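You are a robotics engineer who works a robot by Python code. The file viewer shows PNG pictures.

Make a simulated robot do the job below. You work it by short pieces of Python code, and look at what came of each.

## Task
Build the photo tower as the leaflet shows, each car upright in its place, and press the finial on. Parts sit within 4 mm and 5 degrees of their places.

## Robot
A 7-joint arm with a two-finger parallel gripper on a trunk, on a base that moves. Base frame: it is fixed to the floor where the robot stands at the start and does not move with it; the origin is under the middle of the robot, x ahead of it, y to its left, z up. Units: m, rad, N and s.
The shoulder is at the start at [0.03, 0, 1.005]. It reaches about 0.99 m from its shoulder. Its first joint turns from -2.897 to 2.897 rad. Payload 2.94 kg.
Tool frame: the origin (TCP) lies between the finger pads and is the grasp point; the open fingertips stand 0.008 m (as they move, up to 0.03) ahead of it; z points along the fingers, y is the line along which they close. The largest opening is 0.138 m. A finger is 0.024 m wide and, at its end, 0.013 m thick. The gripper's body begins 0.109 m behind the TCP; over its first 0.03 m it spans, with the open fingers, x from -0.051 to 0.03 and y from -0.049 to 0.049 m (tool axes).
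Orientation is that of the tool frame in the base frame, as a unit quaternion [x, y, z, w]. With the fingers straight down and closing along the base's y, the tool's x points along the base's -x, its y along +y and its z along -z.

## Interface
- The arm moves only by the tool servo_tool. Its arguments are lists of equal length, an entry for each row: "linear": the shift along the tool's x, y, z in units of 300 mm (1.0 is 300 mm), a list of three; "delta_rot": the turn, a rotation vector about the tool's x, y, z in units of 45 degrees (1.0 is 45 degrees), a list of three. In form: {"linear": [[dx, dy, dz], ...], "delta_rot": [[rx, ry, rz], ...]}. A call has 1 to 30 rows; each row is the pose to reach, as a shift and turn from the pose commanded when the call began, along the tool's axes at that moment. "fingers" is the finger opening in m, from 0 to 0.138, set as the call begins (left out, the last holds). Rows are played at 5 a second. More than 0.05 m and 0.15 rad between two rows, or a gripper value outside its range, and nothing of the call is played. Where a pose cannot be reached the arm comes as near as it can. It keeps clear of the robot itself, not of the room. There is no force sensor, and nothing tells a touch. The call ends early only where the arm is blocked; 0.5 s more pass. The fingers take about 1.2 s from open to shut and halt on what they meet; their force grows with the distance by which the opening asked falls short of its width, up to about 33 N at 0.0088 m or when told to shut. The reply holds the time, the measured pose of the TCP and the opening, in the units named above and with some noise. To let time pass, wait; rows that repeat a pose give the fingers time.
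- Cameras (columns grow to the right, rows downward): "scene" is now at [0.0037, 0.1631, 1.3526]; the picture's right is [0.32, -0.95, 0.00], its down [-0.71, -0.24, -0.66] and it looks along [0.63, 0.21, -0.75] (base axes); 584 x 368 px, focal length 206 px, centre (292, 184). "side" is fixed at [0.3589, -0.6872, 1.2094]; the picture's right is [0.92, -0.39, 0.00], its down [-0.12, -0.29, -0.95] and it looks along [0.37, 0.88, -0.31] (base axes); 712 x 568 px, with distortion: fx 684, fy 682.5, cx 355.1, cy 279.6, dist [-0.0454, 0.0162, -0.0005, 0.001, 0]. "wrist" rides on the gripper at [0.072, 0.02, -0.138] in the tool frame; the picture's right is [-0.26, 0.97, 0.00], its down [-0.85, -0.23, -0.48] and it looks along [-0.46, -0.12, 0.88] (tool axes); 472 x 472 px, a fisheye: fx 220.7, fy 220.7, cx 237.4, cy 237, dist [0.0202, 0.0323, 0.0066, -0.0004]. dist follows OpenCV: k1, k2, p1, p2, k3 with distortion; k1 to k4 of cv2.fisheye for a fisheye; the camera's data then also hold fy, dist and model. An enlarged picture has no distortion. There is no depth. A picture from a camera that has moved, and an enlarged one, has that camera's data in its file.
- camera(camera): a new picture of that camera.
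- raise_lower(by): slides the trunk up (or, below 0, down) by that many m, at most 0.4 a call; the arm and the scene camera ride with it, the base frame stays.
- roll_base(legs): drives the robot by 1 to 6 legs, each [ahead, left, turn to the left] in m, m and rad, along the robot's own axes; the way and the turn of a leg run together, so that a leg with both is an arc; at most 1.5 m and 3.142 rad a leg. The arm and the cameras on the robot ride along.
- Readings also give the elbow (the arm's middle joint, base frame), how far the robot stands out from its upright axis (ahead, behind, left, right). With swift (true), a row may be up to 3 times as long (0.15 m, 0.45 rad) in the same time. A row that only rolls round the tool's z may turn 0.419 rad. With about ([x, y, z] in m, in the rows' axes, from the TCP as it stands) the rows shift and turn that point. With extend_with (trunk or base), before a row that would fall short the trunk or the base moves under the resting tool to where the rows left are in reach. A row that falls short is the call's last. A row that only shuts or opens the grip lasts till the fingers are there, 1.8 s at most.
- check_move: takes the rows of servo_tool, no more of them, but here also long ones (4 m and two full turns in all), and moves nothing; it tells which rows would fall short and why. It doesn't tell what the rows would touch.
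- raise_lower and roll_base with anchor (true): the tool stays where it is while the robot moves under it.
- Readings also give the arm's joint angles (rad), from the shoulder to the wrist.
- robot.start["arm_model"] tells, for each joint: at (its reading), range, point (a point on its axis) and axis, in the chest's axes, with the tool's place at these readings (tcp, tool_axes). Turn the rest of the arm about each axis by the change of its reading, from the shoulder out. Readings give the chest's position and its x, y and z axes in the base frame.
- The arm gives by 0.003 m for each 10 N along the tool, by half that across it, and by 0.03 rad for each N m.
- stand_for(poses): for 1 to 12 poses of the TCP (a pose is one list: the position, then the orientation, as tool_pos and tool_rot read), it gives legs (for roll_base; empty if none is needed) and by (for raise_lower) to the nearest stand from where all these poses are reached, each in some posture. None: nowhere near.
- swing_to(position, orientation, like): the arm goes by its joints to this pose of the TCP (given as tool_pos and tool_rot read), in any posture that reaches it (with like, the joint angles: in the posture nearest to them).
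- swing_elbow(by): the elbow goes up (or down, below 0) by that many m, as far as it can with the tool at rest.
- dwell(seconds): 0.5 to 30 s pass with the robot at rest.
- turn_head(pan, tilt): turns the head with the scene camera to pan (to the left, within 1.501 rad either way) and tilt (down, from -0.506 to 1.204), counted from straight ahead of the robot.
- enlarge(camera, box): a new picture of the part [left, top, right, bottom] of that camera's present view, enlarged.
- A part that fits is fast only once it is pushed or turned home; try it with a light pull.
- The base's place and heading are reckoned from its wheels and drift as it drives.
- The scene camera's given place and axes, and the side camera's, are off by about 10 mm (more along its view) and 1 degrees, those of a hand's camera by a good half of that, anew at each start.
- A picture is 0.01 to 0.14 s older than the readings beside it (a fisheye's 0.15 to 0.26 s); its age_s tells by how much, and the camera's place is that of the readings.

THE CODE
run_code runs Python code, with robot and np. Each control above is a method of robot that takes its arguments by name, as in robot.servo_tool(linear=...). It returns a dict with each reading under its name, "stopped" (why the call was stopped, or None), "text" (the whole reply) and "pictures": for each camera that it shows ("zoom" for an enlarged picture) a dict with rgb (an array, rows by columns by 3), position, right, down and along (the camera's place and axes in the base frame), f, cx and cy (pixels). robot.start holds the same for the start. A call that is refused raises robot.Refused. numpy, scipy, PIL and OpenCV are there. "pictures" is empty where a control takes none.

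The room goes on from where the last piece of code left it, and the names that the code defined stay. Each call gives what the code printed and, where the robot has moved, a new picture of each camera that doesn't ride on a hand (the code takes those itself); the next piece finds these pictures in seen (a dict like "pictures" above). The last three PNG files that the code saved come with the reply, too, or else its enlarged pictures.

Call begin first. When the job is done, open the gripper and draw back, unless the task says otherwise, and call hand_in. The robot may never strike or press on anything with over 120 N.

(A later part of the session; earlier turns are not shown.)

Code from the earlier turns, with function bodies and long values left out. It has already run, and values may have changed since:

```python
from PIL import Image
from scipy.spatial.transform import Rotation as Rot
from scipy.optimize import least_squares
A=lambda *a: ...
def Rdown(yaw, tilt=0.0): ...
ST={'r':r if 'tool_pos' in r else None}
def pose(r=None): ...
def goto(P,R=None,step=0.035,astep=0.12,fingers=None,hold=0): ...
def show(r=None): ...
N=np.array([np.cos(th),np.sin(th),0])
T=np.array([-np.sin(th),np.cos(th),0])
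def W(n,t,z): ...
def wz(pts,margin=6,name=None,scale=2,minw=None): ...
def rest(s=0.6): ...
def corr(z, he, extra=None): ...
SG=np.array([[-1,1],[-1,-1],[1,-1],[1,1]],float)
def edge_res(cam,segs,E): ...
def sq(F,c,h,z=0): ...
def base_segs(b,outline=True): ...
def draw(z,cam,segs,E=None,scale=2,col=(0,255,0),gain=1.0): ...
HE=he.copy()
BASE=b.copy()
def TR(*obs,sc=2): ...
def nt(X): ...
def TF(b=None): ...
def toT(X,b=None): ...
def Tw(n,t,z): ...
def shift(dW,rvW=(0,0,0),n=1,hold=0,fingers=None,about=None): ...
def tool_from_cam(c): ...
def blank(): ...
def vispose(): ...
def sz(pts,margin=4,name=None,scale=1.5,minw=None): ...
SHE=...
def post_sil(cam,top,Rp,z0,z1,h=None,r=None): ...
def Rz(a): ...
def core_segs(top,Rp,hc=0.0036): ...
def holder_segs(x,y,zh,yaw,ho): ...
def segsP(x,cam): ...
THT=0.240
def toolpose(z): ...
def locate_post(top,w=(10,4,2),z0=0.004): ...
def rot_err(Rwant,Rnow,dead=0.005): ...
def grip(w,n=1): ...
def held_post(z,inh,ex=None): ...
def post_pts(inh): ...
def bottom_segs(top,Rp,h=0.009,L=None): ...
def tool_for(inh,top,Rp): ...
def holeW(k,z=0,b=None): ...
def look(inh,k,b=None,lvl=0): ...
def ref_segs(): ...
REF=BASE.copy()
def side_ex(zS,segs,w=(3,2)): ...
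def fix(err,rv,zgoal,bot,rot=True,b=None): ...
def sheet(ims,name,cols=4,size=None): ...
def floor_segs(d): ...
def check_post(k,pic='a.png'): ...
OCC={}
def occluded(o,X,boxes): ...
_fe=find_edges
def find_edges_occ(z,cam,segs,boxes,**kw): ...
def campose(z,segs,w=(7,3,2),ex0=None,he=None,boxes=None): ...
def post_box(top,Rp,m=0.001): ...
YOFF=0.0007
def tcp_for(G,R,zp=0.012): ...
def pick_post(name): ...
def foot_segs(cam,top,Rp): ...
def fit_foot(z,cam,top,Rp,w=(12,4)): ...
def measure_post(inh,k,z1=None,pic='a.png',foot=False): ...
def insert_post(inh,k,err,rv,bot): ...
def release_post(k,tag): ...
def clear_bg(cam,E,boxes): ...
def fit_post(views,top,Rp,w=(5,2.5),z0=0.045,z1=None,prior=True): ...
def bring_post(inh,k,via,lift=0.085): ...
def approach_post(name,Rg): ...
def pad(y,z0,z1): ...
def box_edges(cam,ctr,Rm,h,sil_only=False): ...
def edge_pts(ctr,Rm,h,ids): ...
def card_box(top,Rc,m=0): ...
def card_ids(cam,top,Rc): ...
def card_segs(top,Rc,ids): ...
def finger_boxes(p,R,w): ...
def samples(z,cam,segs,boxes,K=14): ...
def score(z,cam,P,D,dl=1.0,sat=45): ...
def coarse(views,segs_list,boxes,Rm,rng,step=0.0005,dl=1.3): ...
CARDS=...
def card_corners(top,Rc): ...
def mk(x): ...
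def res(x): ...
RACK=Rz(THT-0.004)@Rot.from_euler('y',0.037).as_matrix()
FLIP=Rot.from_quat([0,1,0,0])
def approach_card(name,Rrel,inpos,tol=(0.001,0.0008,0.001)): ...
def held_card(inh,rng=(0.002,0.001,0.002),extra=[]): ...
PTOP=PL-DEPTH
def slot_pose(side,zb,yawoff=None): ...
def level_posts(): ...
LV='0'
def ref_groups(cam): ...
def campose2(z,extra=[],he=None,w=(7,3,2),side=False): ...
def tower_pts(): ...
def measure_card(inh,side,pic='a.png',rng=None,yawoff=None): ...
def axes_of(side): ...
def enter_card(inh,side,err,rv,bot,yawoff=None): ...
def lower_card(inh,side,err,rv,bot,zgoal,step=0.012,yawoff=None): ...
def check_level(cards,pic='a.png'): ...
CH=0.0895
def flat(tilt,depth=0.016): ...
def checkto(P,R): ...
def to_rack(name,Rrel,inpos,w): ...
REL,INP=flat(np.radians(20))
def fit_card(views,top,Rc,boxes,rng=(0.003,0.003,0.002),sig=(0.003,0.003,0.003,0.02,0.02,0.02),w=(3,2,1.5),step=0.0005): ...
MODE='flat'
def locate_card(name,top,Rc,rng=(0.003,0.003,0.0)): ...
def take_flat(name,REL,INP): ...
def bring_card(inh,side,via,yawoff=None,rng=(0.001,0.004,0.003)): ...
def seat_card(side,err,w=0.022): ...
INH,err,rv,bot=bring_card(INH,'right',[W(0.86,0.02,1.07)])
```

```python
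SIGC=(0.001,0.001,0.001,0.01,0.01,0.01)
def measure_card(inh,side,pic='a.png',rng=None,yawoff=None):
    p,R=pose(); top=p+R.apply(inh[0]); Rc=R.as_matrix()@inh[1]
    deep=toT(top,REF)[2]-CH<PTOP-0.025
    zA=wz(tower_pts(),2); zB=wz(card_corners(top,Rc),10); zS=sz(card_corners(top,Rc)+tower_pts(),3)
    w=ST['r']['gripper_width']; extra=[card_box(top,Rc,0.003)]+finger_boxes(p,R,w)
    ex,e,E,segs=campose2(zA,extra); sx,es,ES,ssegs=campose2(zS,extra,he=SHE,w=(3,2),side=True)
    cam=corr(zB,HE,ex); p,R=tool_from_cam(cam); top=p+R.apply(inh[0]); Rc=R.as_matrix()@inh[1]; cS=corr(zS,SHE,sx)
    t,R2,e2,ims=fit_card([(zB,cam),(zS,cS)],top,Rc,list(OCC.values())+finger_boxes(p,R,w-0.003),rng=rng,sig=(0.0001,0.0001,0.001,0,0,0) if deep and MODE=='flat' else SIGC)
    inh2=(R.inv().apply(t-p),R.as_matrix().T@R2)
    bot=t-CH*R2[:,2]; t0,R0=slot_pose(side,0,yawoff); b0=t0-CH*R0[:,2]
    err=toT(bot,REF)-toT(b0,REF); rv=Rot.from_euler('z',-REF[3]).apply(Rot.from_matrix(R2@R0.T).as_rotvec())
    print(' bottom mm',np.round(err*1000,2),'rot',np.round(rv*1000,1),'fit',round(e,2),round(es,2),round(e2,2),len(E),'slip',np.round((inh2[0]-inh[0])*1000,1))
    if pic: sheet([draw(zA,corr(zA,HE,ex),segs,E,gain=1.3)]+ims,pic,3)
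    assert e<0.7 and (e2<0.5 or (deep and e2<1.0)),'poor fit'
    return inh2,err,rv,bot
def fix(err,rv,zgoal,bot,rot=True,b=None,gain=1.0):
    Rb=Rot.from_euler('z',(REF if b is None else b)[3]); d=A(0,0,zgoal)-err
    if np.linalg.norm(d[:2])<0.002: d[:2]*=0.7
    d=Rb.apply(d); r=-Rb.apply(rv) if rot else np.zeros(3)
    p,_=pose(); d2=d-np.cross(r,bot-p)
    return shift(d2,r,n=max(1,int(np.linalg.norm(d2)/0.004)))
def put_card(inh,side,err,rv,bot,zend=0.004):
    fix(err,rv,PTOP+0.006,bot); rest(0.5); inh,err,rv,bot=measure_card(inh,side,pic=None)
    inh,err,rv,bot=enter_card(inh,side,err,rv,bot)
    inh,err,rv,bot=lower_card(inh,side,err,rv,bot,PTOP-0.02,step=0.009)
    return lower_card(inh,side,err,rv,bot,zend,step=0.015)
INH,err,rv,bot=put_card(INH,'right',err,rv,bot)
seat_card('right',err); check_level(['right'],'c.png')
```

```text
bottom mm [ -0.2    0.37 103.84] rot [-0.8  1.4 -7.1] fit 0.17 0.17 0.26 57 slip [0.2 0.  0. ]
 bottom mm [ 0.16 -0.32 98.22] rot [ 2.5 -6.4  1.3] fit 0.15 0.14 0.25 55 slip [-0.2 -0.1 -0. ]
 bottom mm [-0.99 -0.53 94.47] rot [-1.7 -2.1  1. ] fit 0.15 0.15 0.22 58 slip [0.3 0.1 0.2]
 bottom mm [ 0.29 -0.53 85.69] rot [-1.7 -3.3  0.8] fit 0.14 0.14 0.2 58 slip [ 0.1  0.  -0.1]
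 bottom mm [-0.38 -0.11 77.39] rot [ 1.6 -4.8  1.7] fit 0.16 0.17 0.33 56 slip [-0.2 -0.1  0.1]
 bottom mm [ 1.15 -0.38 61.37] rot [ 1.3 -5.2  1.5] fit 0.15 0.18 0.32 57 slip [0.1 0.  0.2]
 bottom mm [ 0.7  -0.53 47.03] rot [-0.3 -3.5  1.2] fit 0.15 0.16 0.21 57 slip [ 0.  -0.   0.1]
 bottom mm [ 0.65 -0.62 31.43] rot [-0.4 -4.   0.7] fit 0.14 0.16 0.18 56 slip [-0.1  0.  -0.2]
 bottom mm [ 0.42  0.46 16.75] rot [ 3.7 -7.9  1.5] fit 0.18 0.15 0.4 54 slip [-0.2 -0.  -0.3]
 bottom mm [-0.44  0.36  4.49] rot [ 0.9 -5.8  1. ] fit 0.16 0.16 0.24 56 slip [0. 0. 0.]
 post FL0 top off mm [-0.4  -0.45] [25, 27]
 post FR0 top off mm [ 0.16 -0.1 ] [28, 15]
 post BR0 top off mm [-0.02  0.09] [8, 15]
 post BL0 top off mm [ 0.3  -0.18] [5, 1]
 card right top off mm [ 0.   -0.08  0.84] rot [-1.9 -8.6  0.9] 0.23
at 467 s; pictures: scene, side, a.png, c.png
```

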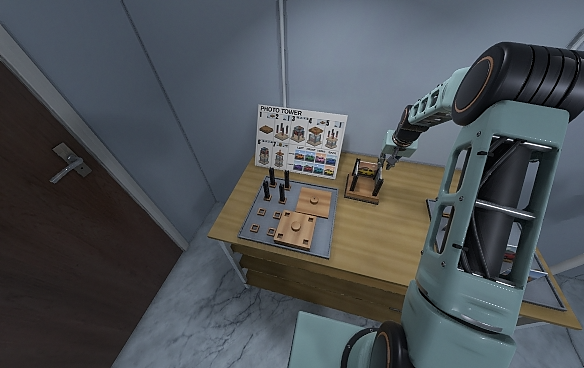

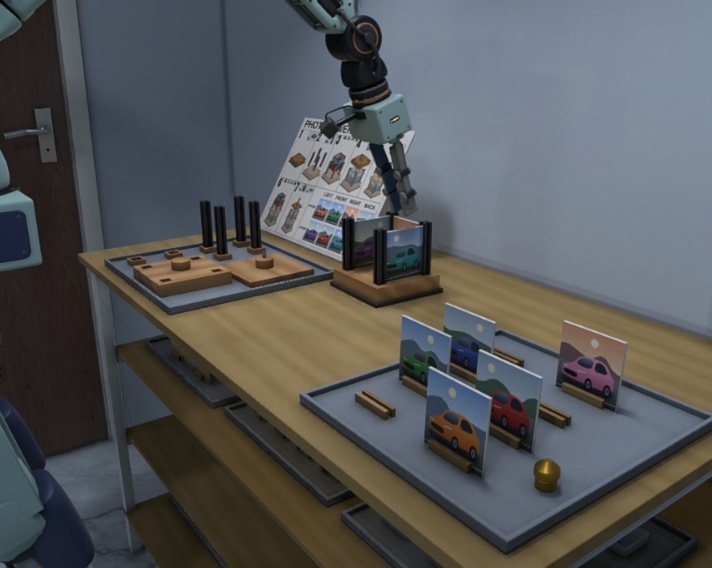

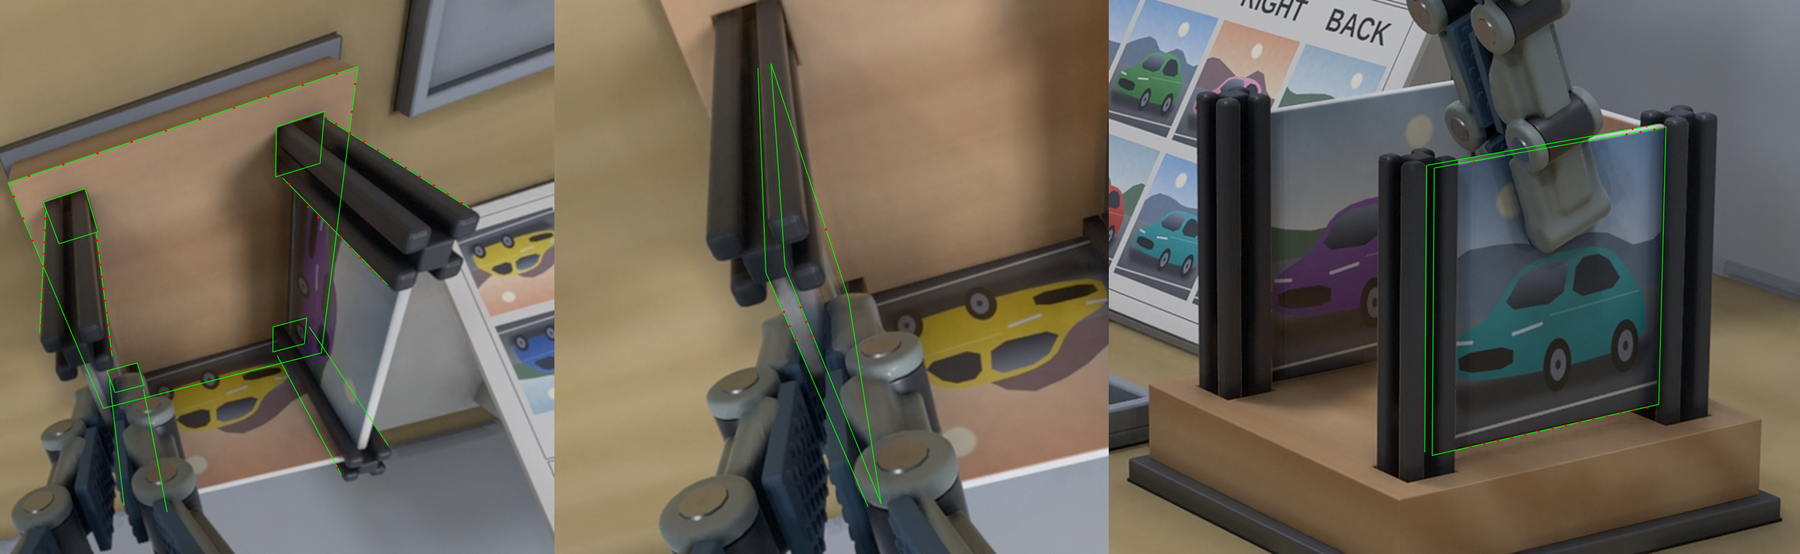

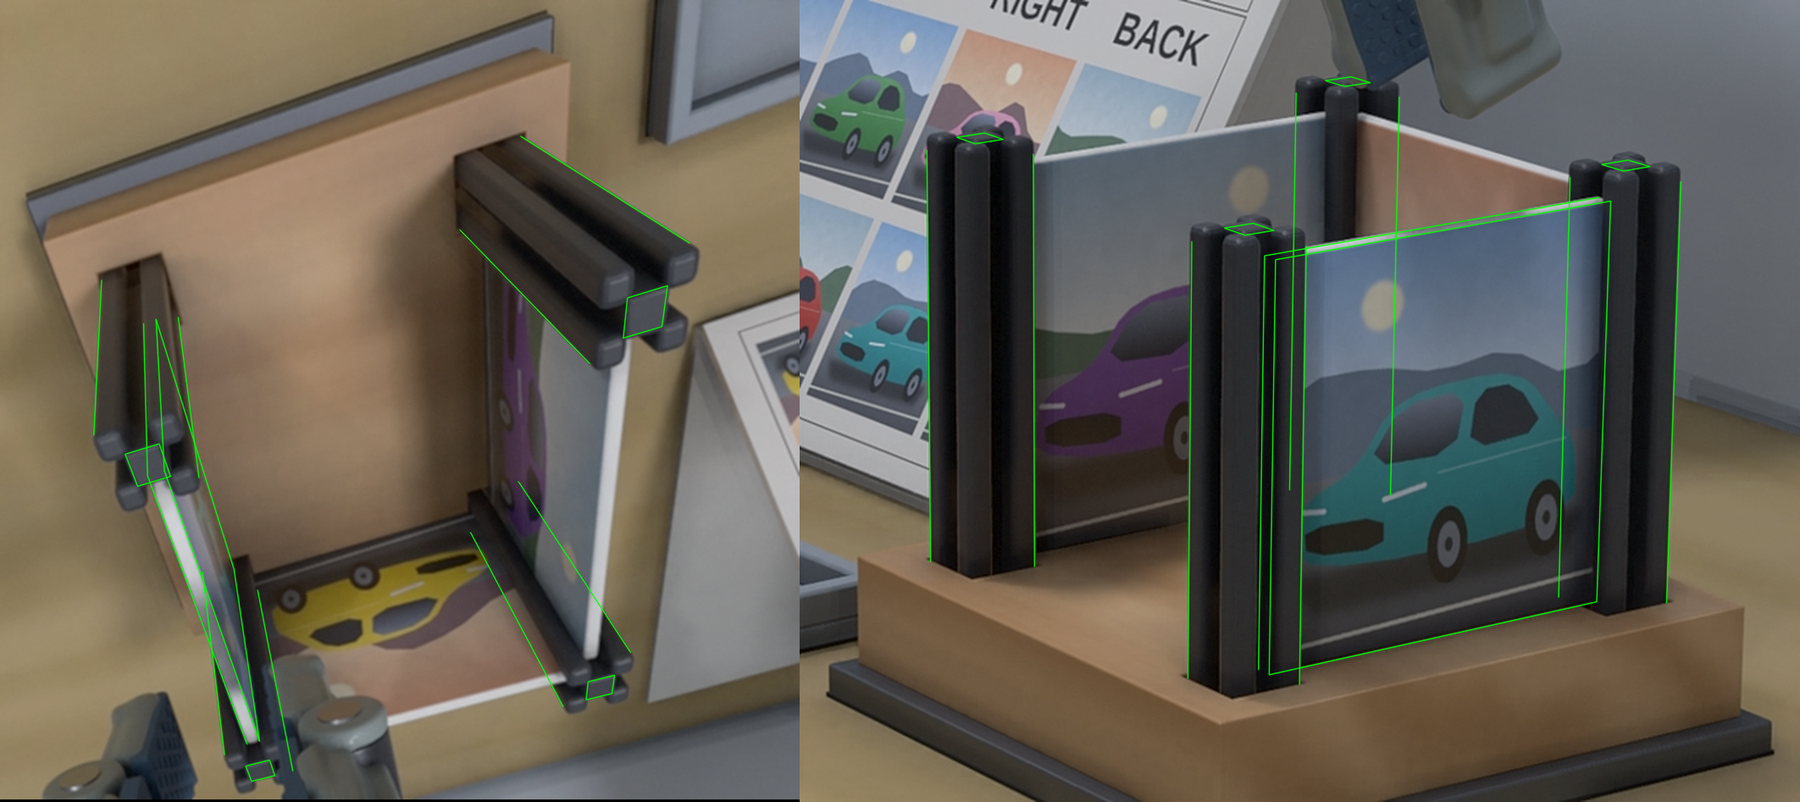

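```python
CH=0.090
shift(A(0,0,0.05),n=2); goto(W(0.78,-0.08,1.06),Rdown(THT-np.pi/2,np.radians(20)),fingers=0.026)
print(checkto(CARDS['red'],Rot.from_matrix(RACK)*REL))
to_rack('red',REL,INP,0.026)
INH=take_flat('red',REL,INP)
INH,err,rv,bot=bring_card(INH,'front',[W(0.82,0.05,1.07)])
```

```text
every row is in reach
t 474.4 pos [ 0.7743 -0.1202  0.9412] q [0.609, 0.773, -0.123, 0.128] w 0.0262 J [0.471, 0.977, -0.45, 1.332, 0.11, 0.684, 0.815] base [0.2011, 0.2458, 0.255] chest z 1.2028
 card red [ 0.7267 -0.3084  0.8984] rot [ 0.1 36.8 -5.2] fit 0.6
 card red [ 0.7269 -0.3084  0.8984] rot [ -0.1  39.9 -11.3] fit 0.41
err [-0.33  1.44 -1.33] [-4.9  1.4 -9.8]
width 0.0039
in hand [-3.6727  1.3046  0.7443] [-0.   6.9  2. ] 0.33340773384569733
t 489.4 pos [0.8302 0.3956 1.0363] q [0.621, 0.765, -0.104, 0.134] w 0.0039 J [-0.391, 0.916, -0.515, 1.154, 0.065, 1.171, 1.649] base [0.2011, 0.2458, 0.255] chest z 1.2028
 bottom mm [  0.2   -1.14 110.71] rot [ 1.6 -4.5  7.6] fit 0.05 0.16 0.25 42 slip [ 0.2 -0.3  1. ]
 bottom mm [  0.21  -1.01 110.7 ] rot [ 0.9 -4.4  9.8] fit 0.05 0.13 0.22 42 slip [ 0.2  0.  -0. ]
at 489 s; pictures: scene, side, b.png, a.png
```

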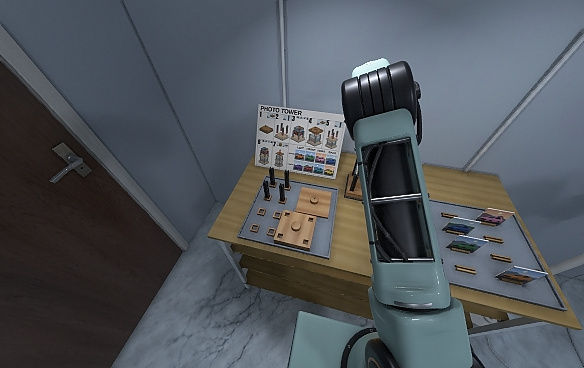

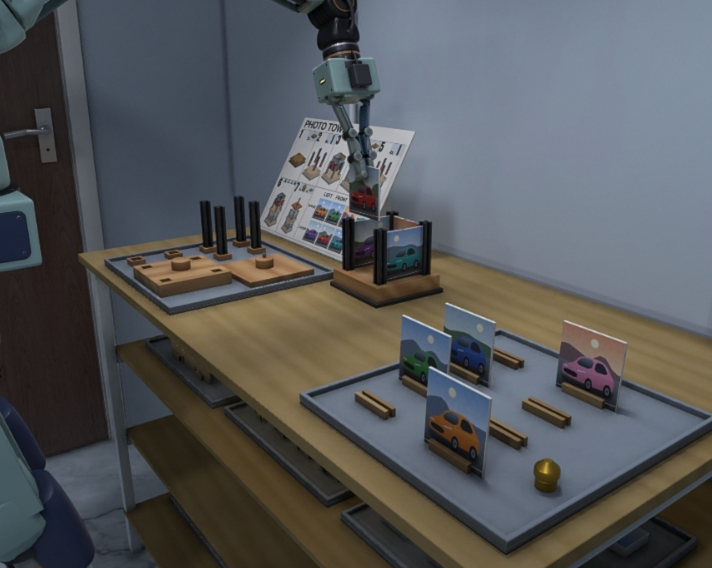

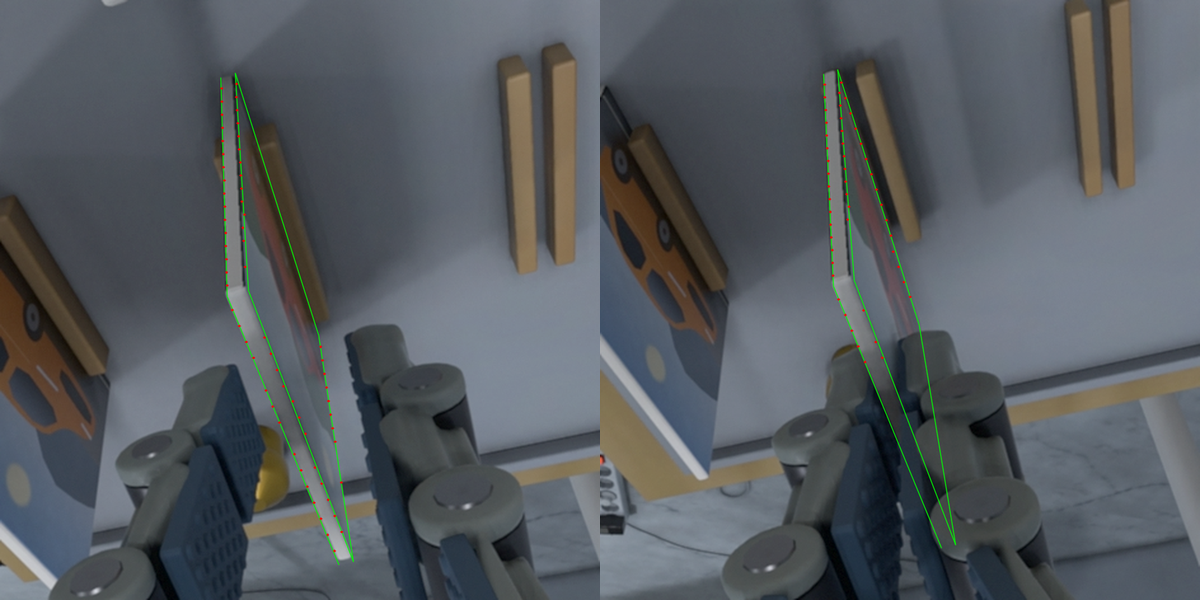

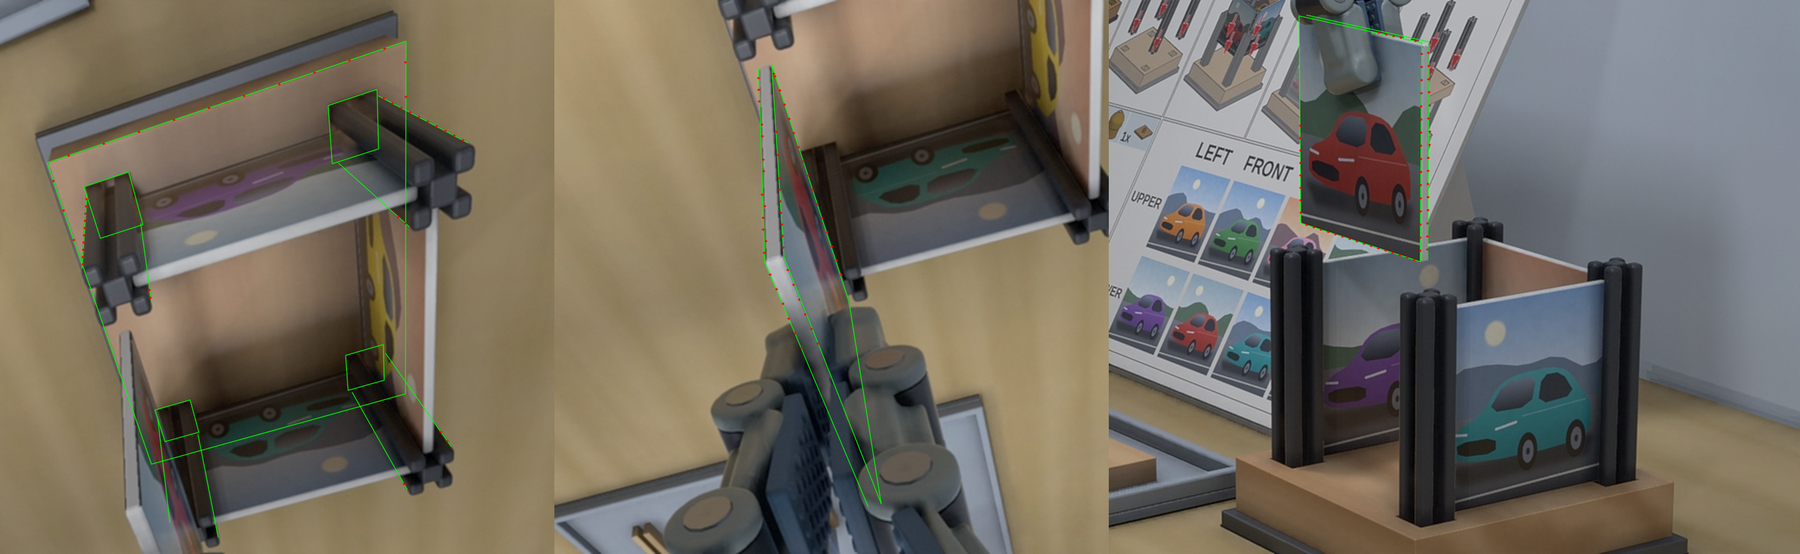

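```python
INH,err,rv,bot=put_card(INH,'front',err,rv,bot)
seat_card('front',err); check_level(['front'],'c.png')
```

```text
bottom mm [  1.13  -0.35 103.94] rot [ 1.4 -3.9  0.9] fit 0.06 0.15 0.21 42 slip [0.2 0.  0. ]
 bottom mm [-0.18  0.21 99.95] rot [ 0.1 -3.8  0.7] fit 0.05 0.16 0.22 42 slip [-0.  -0.  -0.1]
 bottom mm [ 1.1   2.32 93.77] rot [ 0.9 -4.5  6.3] fit 0.08 0.14 0.2 42 slip [ 0.1  0.3 -0.2]
 bottom mm [ 0.32 -0.1  84.59] rot [-1.2 -3.5  2. ] fit 0.05 0.17 0.2 42 slip [-0.  -0.2  0.3]
 bottom mm [ 0.03 -0.65 77.4 ] rot [-1.9 -3.7  1.8] fit 0.06 0.16 0.27 42 slip [-0.1 -0.   0.1]
 bottom mm [-0.17 -0.65 62.47] rot [-1.8 -3.   1.6] fit 0.06 0.16 0.26 42 slip [ 0.  -0.   0.1]
 bottom mm [ 0.08  0.52 46.45] rot [-1.4 -2.8  1.6] fit 0.07 0.16 0.3 42 slip [-0.1 -0.   0.2]
 bottom mm [-0.01 -1.1  31.33] rot [-1.4 -2.6  1.5] fit 0.1 0.15 0.53 41 slip [-0.1 -0.   0. ]
 bottom mm [-1.17  1.22 17.79] rot [10.8 19.4 -4.3] fit 0.11 0.28 0.7 39 slip [ 0.1 -0.2  0.5]
 bottom mm [-0.31  0.45  3.26] rot [-5.7  2.7  1.5] fit 0.06 0.11 0.32 40 slip [-0.2  0.1 -0.6]
 post FL0 top off mm [0.34 0.66] [17, 15]
 post FR0 top off mm [0.13 0.44] [8, 15]
 post BR0 top off mm [-0.05 -0.01] [5, 15]
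 post BL0 top off mm [ 0.05 -0.03] [18, 2]
 card front top off mm [-0.31 -0.    0.29] rot [ -2.1 -20.1   3.9] 0.25
at 513 s; pictures: scene, side, a.png, c.png
```

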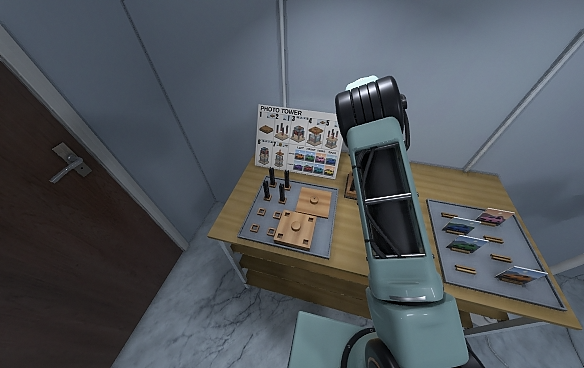

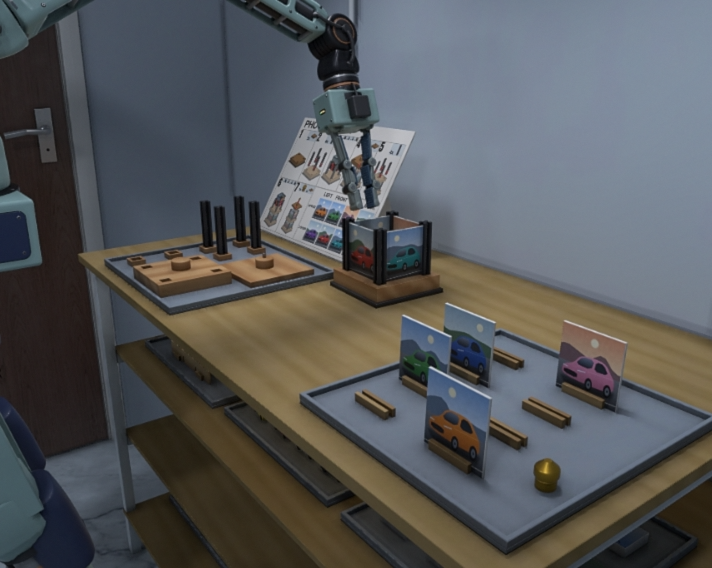

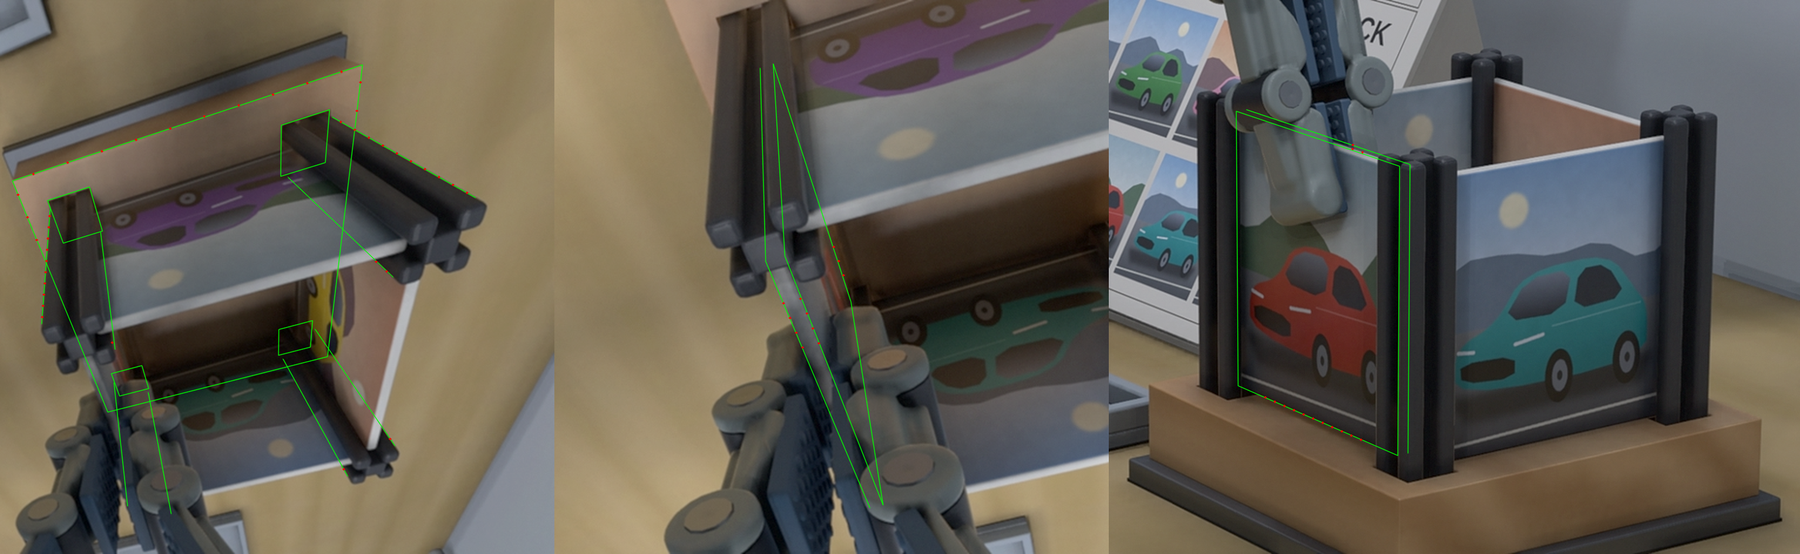

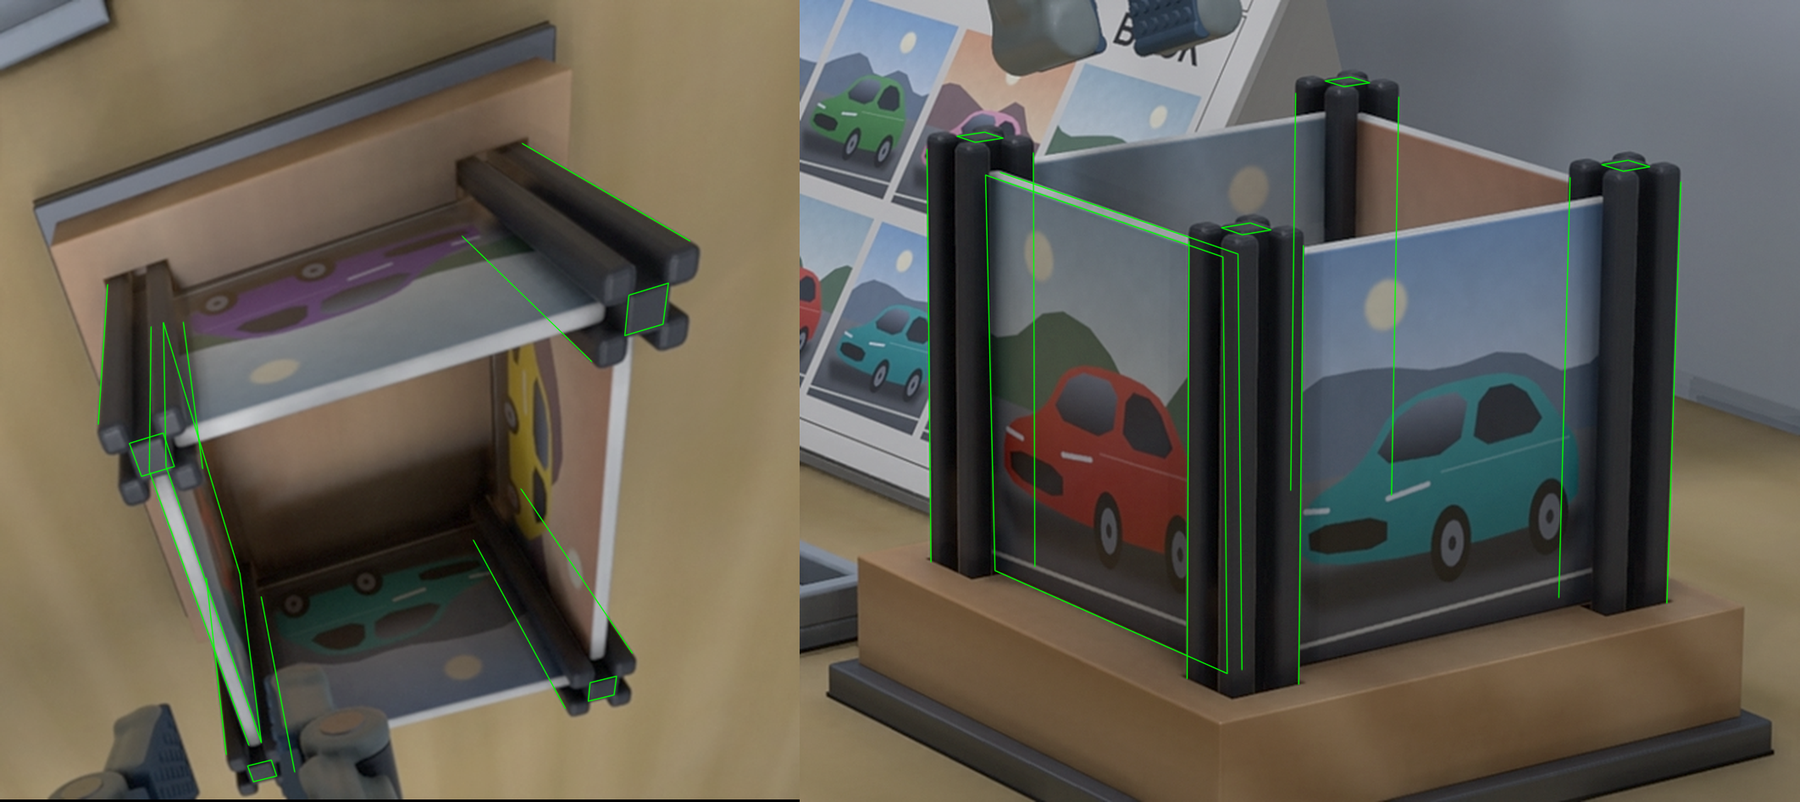

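```python
shift(A(0,0,0.05),n=2); goto(W(0.76,0.28,1.05),Rdown(THT,np.radians(15)),fingers=0.06)
goto(W(0.655,0.433,0.96),Rdown(THT,np.radians(15))); rest(0.6); show()
MID=np.r_[W(0.6603,0.4332,0.836),0.255,BASE[4:]]
def plate_pts(b,h=0.075): return TF(b)(np.c_[SG*h,np.zeros(4)])
def fit_plate(z,b,segf,boxes,w=(12,6,3,2),free=(0,1,2,3)):
    b=b.copy(); cam=corr(z,HE); free=list(free)
    for ww in w:
        E=find_edges_occ(z,cam,segf(b),boxes,w=ww,K=10)
        def res(x):
            bb=b.copy(); bb[free]=x; return edge_res(cam,segf(bb),E)
        s=least_squares(res,b[free],x_scale=0.001,loss='soft_l1' if ww>3 else 'cauchy',f_scale=max(0.3,ww/6)); b[free]=s.x
    return b,np.median(np.abs(s.fun)),E
z=wz(plate_pts(MID),4); p,R=toolpose(z)
MID,e,E=fit_plate(z,MID,base_segs,finger_boxes(p,R,0.06)); print(nt(MID[:3]),MID[3],e)
bb,e,E=fit_plate(z,MID,base_segs,finger_boxes(p,R,0.06),w=(2,),free=(0,1,3,4,5,6)); print(bb,e)
def circle(c,r,Rm=np.eye(3),n=24,a0=0,a1=2*np.pi):
    a=np.linspace(a0,a1,n+1); P=c+np.c_[r*np.cos(a),r*np.sin(a),0*a]@Rm.T; return [(P[i],P[i+1]) for i in range(n)]
S=base_segs(MID)+circle(MID[:3],0.017)+circle(MID[:3]+[0,0,0.015],0.017)
Image.fromarray(draw(z,corr(z,HE),S,E)).save('a.png'); zM=z
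zs=sz(plate_pts(MID),4); zsM=zs
sx=np.zeros(6)
for ww in (12,5,2):
    E=_fe(zs,corr(zs,SHE,sx),base_segs(MID),w=ww,K=10); sx[3:5]=least_squares(lambda x: edge_res(corr(zs,SHE,np.r_[0,0,0,x,0]),base_segs(MID),E),sx[3:5],x_scale=0.001,loss='soft_l1').x
print(sx); Image.fromarray(draw(zs,corr(zs,SHE,sx),S+sq(TF(MID),[0,0],0.07,-0.026),scale=1.8)).save('b.png')
```

```text
t 519.4 pos [0.5293 0.5778 0.9561] q [-0.118, 0.984, 0.017, 0.129] w 0.06 J [-0.841, 0.466, -0.202, 2.189, -0.253, 0.302, 0.923] base [0.2011, 0.2458, 0.255] chest z 1.2028
[0.6603 0.4325 0.8321] 0.2261695080327769 0.12218279988079583
[0.5357 0.5797 0.8321 0.2263 0.0496 0.0094 0.0698] 0.11667020159380415
[ 0.      0.      0.      0.0001 -0.0006  0.    ]
at 519 s; pictures: scene, side, a.png, b.png
```

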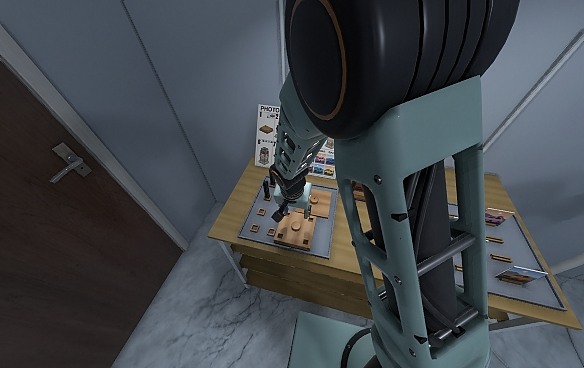

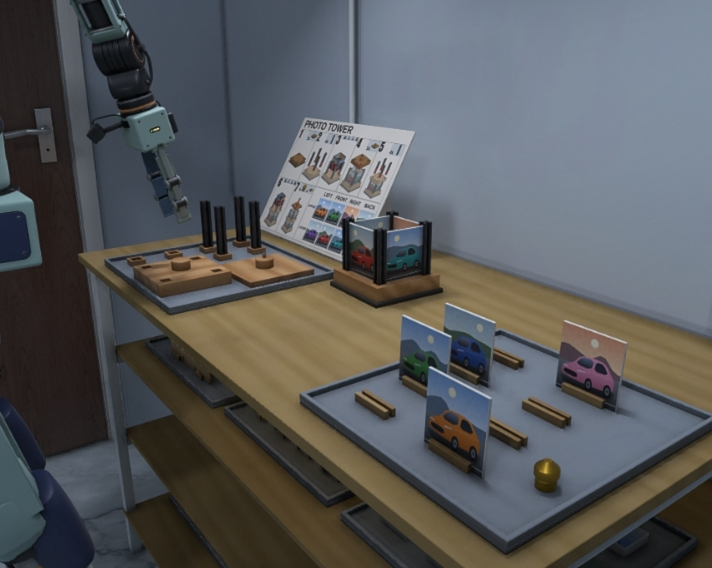

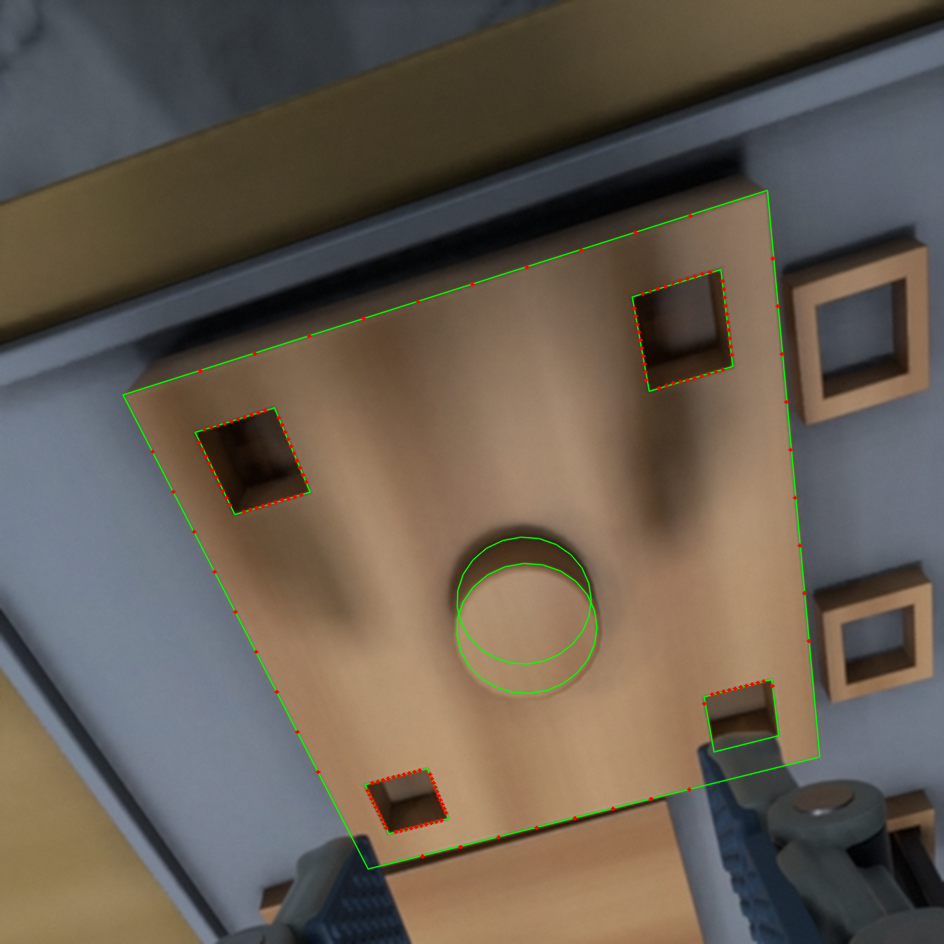

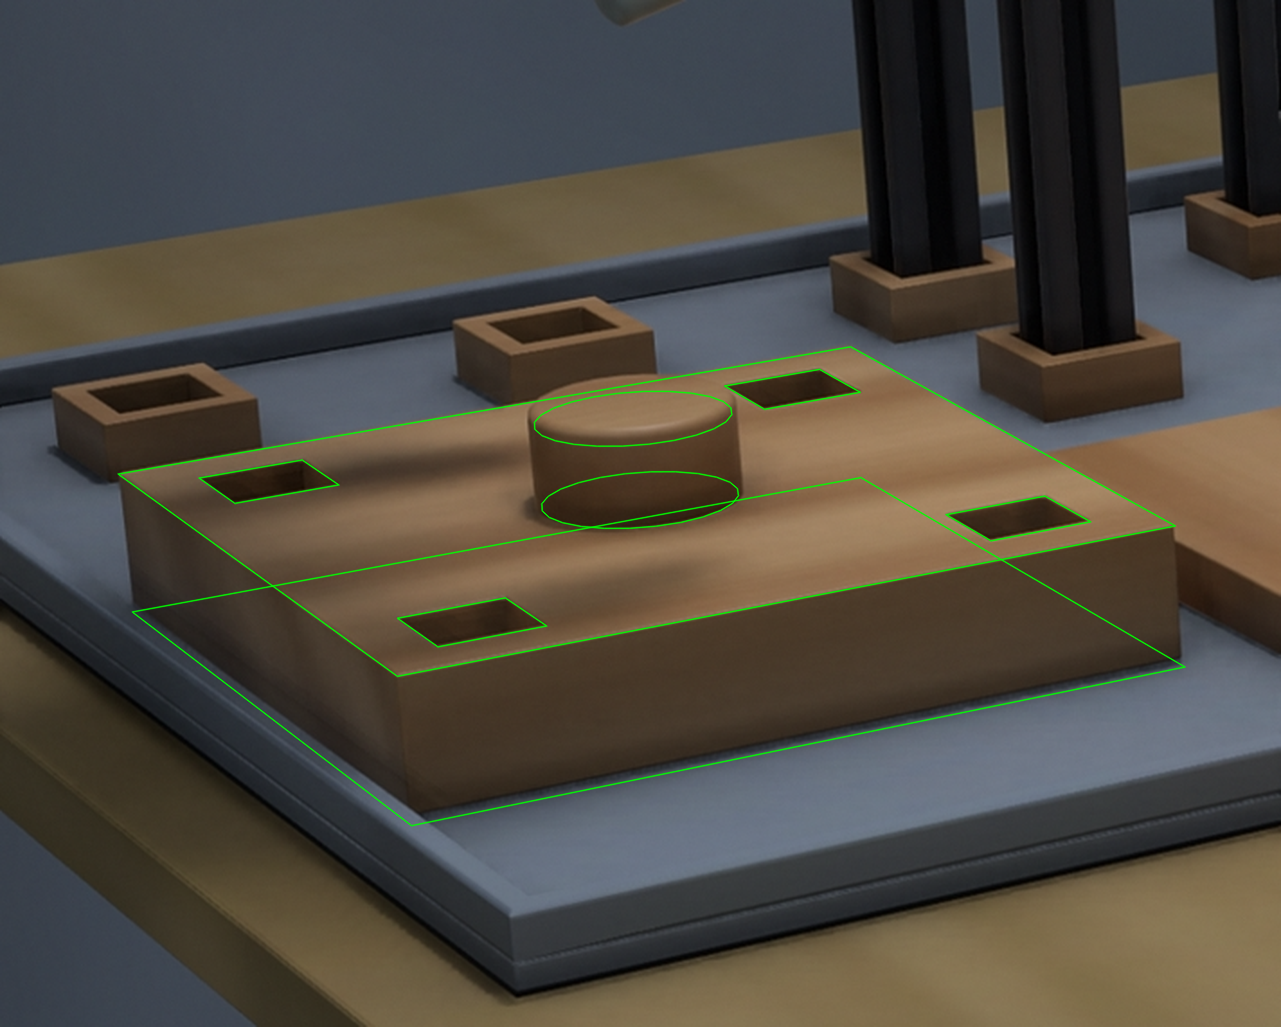

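```python
PT_=0.024; KR,KH=0.018,0.017
KN_IN=A(0.003,YOFF,0.0319); REL_K=Rot.from_euler('y',-np.radians(15))*FLIP
def knob_box(b): return (b[:3]+[0,0,KH/2],Rz(b[3]),A(KR,KR,KH/2))
def approach_plate(b,segf,w):
    for i in range(8):
        z=wz(plate_pts(b),3); p,R=toolpose(z)
        b,e,E=fit_plate(z,b,segf,finger_boxes(p,R,w)+[knob_box(b)],w=(8,3,2)); Rg=Rot.from_euler('z',b[3])*REL_K
        d=b[:3]-R.apply(KN_IN)-p; rv=(Rg*R.inv()).as_rotvec()
        print('err',np.round(A(d@N,d@T,d[2])*1000,2),np.round(rv*1000,1),round(e,2),len(E))
        assert e<0.4
        if d[2]<-0.03:
            shift(A(d[0],d[1],0),rot_err(Rg,R),n=2); shift(A(0,0,d[2]+0.006),n=8); rest(0.5); continue
        if (abs(d@T)<0.0006 and abs(d@N)<0.001 and -0.0012<d[2]<0.0004) or i==7: break
        shift(A(0.75*d[0],0.75*d[1],0.8*d[2]),n=2); rest(0.5)
    return b,(R.inv().apply(b[:3]-p),R.as_matrix().T@Rz(b[3])),draw(z,corr(z,HE),segf(b),E)
MID,INH,im=approach_plate(MID,base_segs,0.06); Image.fromarray(im).save('a.png')
sz([MID[:3]+[0,0,0.05],MID[:3]-[0,0,0.02]],10,'b.png');
```

```text
err [  3.19   0.34 -92.93] [-0.3 -3.3 -9.8] 0.12 168
err [-1.96  0.73 -6.7 ] [-0.9 -3.9 -0.5] 0.16 125
err [-0.55 -0.45 -1.84] [ 1.7 -4.4  0.3] 0.16 127
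err [ 0.27  0.86 -1.01] [-2.6 -2.6 -1.2] 0.14 127
err [ 0.41 -0.19 -0.03] [-1.5 -0.9 -0.8] 0.17 127
at 526 s; pictures: scene, side, a.png, b.png
```

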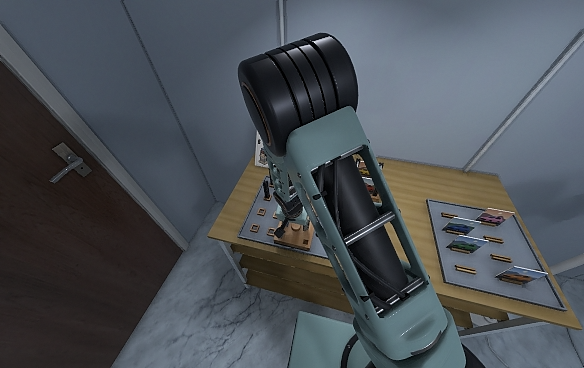

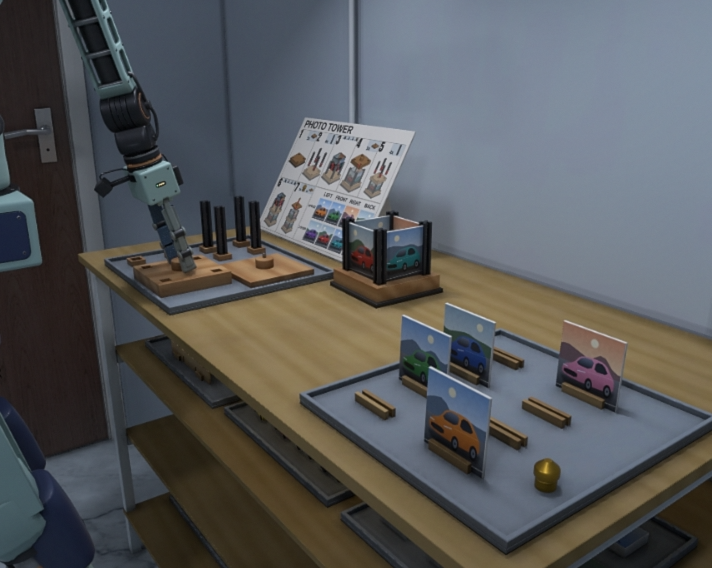

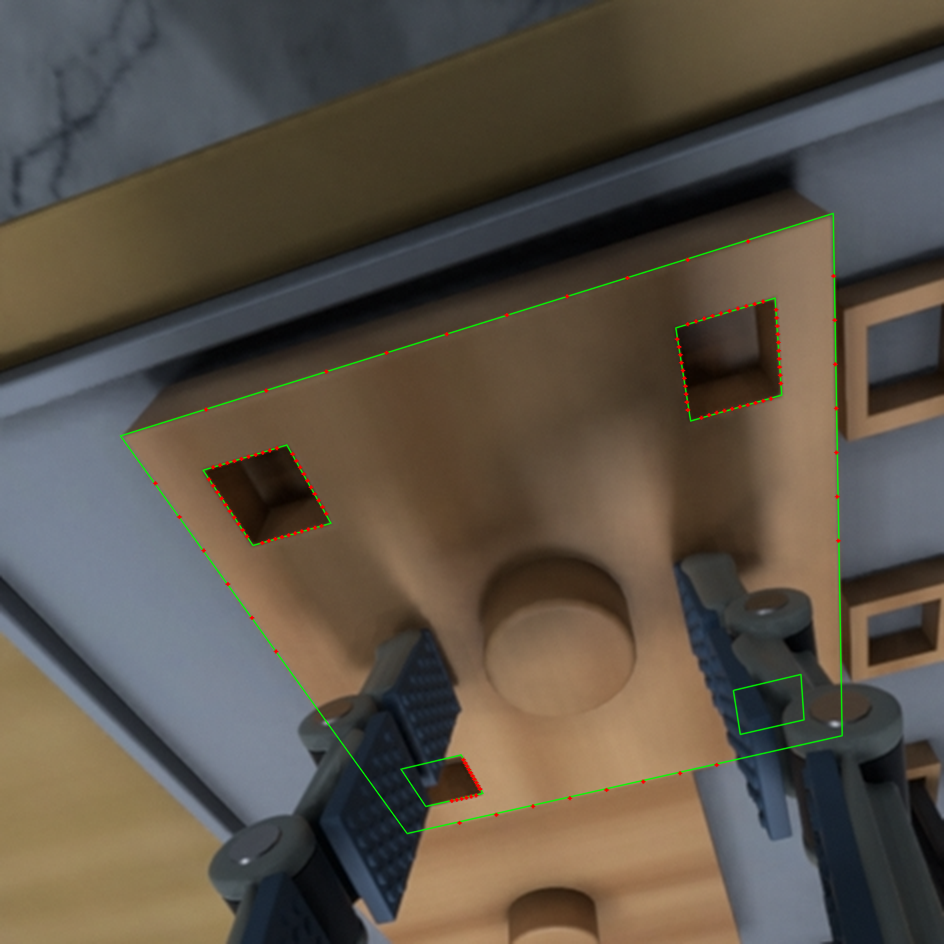

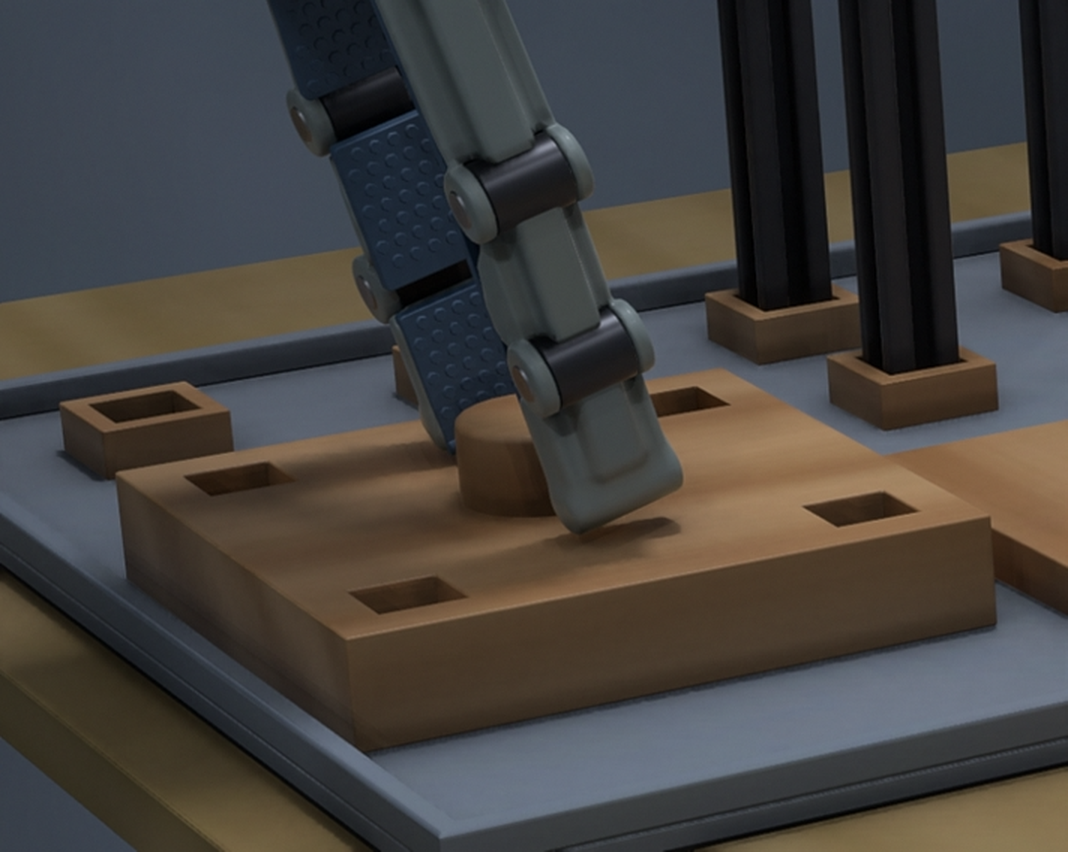

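```python
def plate_segs(o,Rp,holes=True,bottom=False,cam=None,thick=None):
    F=lambda q: o+np.atleast_2d(q)@Rp.T; s=[]
    if holes:
        for g in SG: s+=sq(F,g*BASE[4],BASE[5])
    if cam is None: return s+sq(F,[0,0],BASE[6])
    thick=PT_ if thick is None else thick
    box=(o-Rp[:,2]*thick/2,Rp,A(BASE[6],BASE[6],thick/2)); return s+edge_pts(*box,cam)
def plate_ids(cam,o,Rp,thick): return box_edges(cam,o-Rp[:,2]*thick/2,Rp,A(BASE[6],BASE[6],thick/2))
def fit_held_plate(views,o,Rp,boxes,holes=True,thick=None,w=(6,3,2),sig=(0.002,0.002,0.002,0.02,0.02,0.02)):
    thick=PT_ if thick is None else thick
    ids=[plate_ids(c,o,Rp,thick) for z,c in views]; x=np.zeros(6); sig=np.array(sig)
    hs=[holes and (Rp.T@(c['position']-o))[2]>0.02 for z,c in views]
    get=lambda x:(o+Rp@x[:3],Rp@Rot.from_rotvec(x[3:]).as_matrix())
    segs=lambda x,i,h: plate_segs(*get(x),holes=h,cam=i,thick=thick)
    for ww in w:
        Es=[find_edges_occ(z,c,segs(x,i,h),boxes,w=ww,K=12,thr=3,trim=0.08,prior=ww*0.8) for (z,c),i,h in zip(views,ids,hs)]
        raw=lambda v: np.concatenate([edge_res(c,segs(v,i,h),E)/0.4 for (z,c),i,h,E in zip(views,ids,hs,Es)])
        def res(v):
            r=raw(v); r=np.sign(r)*np.sqrt(np.log1p(r*r)) if ww<=2 else np.sign(r)*np.sqrt(2*(np.sqrt(1+r*r)-1)); return np.r_[r,v/sig]
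        x=least_squares(res,x,x_scale=0.001).x
    ims=[draw(z,c,segs(x,i,h),E,scale=944/z['rgb'].shape[0],gain=1.2) for (z,c),i,h,E in zip(views,ids,hs,Es)]
    return *get(x),np.median(np.abs(raw(x)))*0.4,ims
def held_plate(inh,holes=True,thick=None):
    p,R=pose(); o=p+R.apply(inh[0]); Rp=R.as_matrix()@inh[1]
    z=wz(o+np.c_[SG*0.075,np.zeros(4)]@Rp.T,4); cam=corr(z,HE); p,R=tool_from_cam(cam); o=p+R.apply(inh[0]); Rp=R.as_matrix()@inh[1]
    o,Rp,e,ims=fit_held_plate([(z,cam)],o,Rp,finger_boxes(p,R,ST['r']['gripper_width'])+[(o+Rp[:,2]*KH/2,Rp,A(KR,KR,KH/2))],holes=holes,thick=thick,w=(10,4,2))
    inh2=(R.inv().apply(o-p),R.as_matrix().T@Rp)
    print(' in hand',np.round(inh2[0]*1000,2),'turned',np.round(Rot.from_matrix(inh[1].T@inh2[1]).as_rotvec()*1000,1),'fit',round(e,2),'width',ST['r']['gripper_width'])
    return inh2,ims[0]
grip(0.0); rest(0.5); INH,im=held_plate(INH)
shift(A(0,0,0.02),n=6); rest(0.5); INH,im=held_plate(INH)
rest(3); INH,im=held_plate(INH); Image.fromarray(im).save('a.png')
```

```text
in hand [ 3.54  0.83 31.9 ] turned [ 7.6 -3.1  0.3] fit 0.18 width 0.0354
 in hand [ 3.56  0.82 32.03] turned [-1.   0.4 -0.4] fit 0.21 width 0.0354
 in hand [ 3.56  0.81 32.04] turned [0.1 0.  0.1] fit 0.22 width 0.0354
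at 532 s; pictures: scene, side, a.png
```

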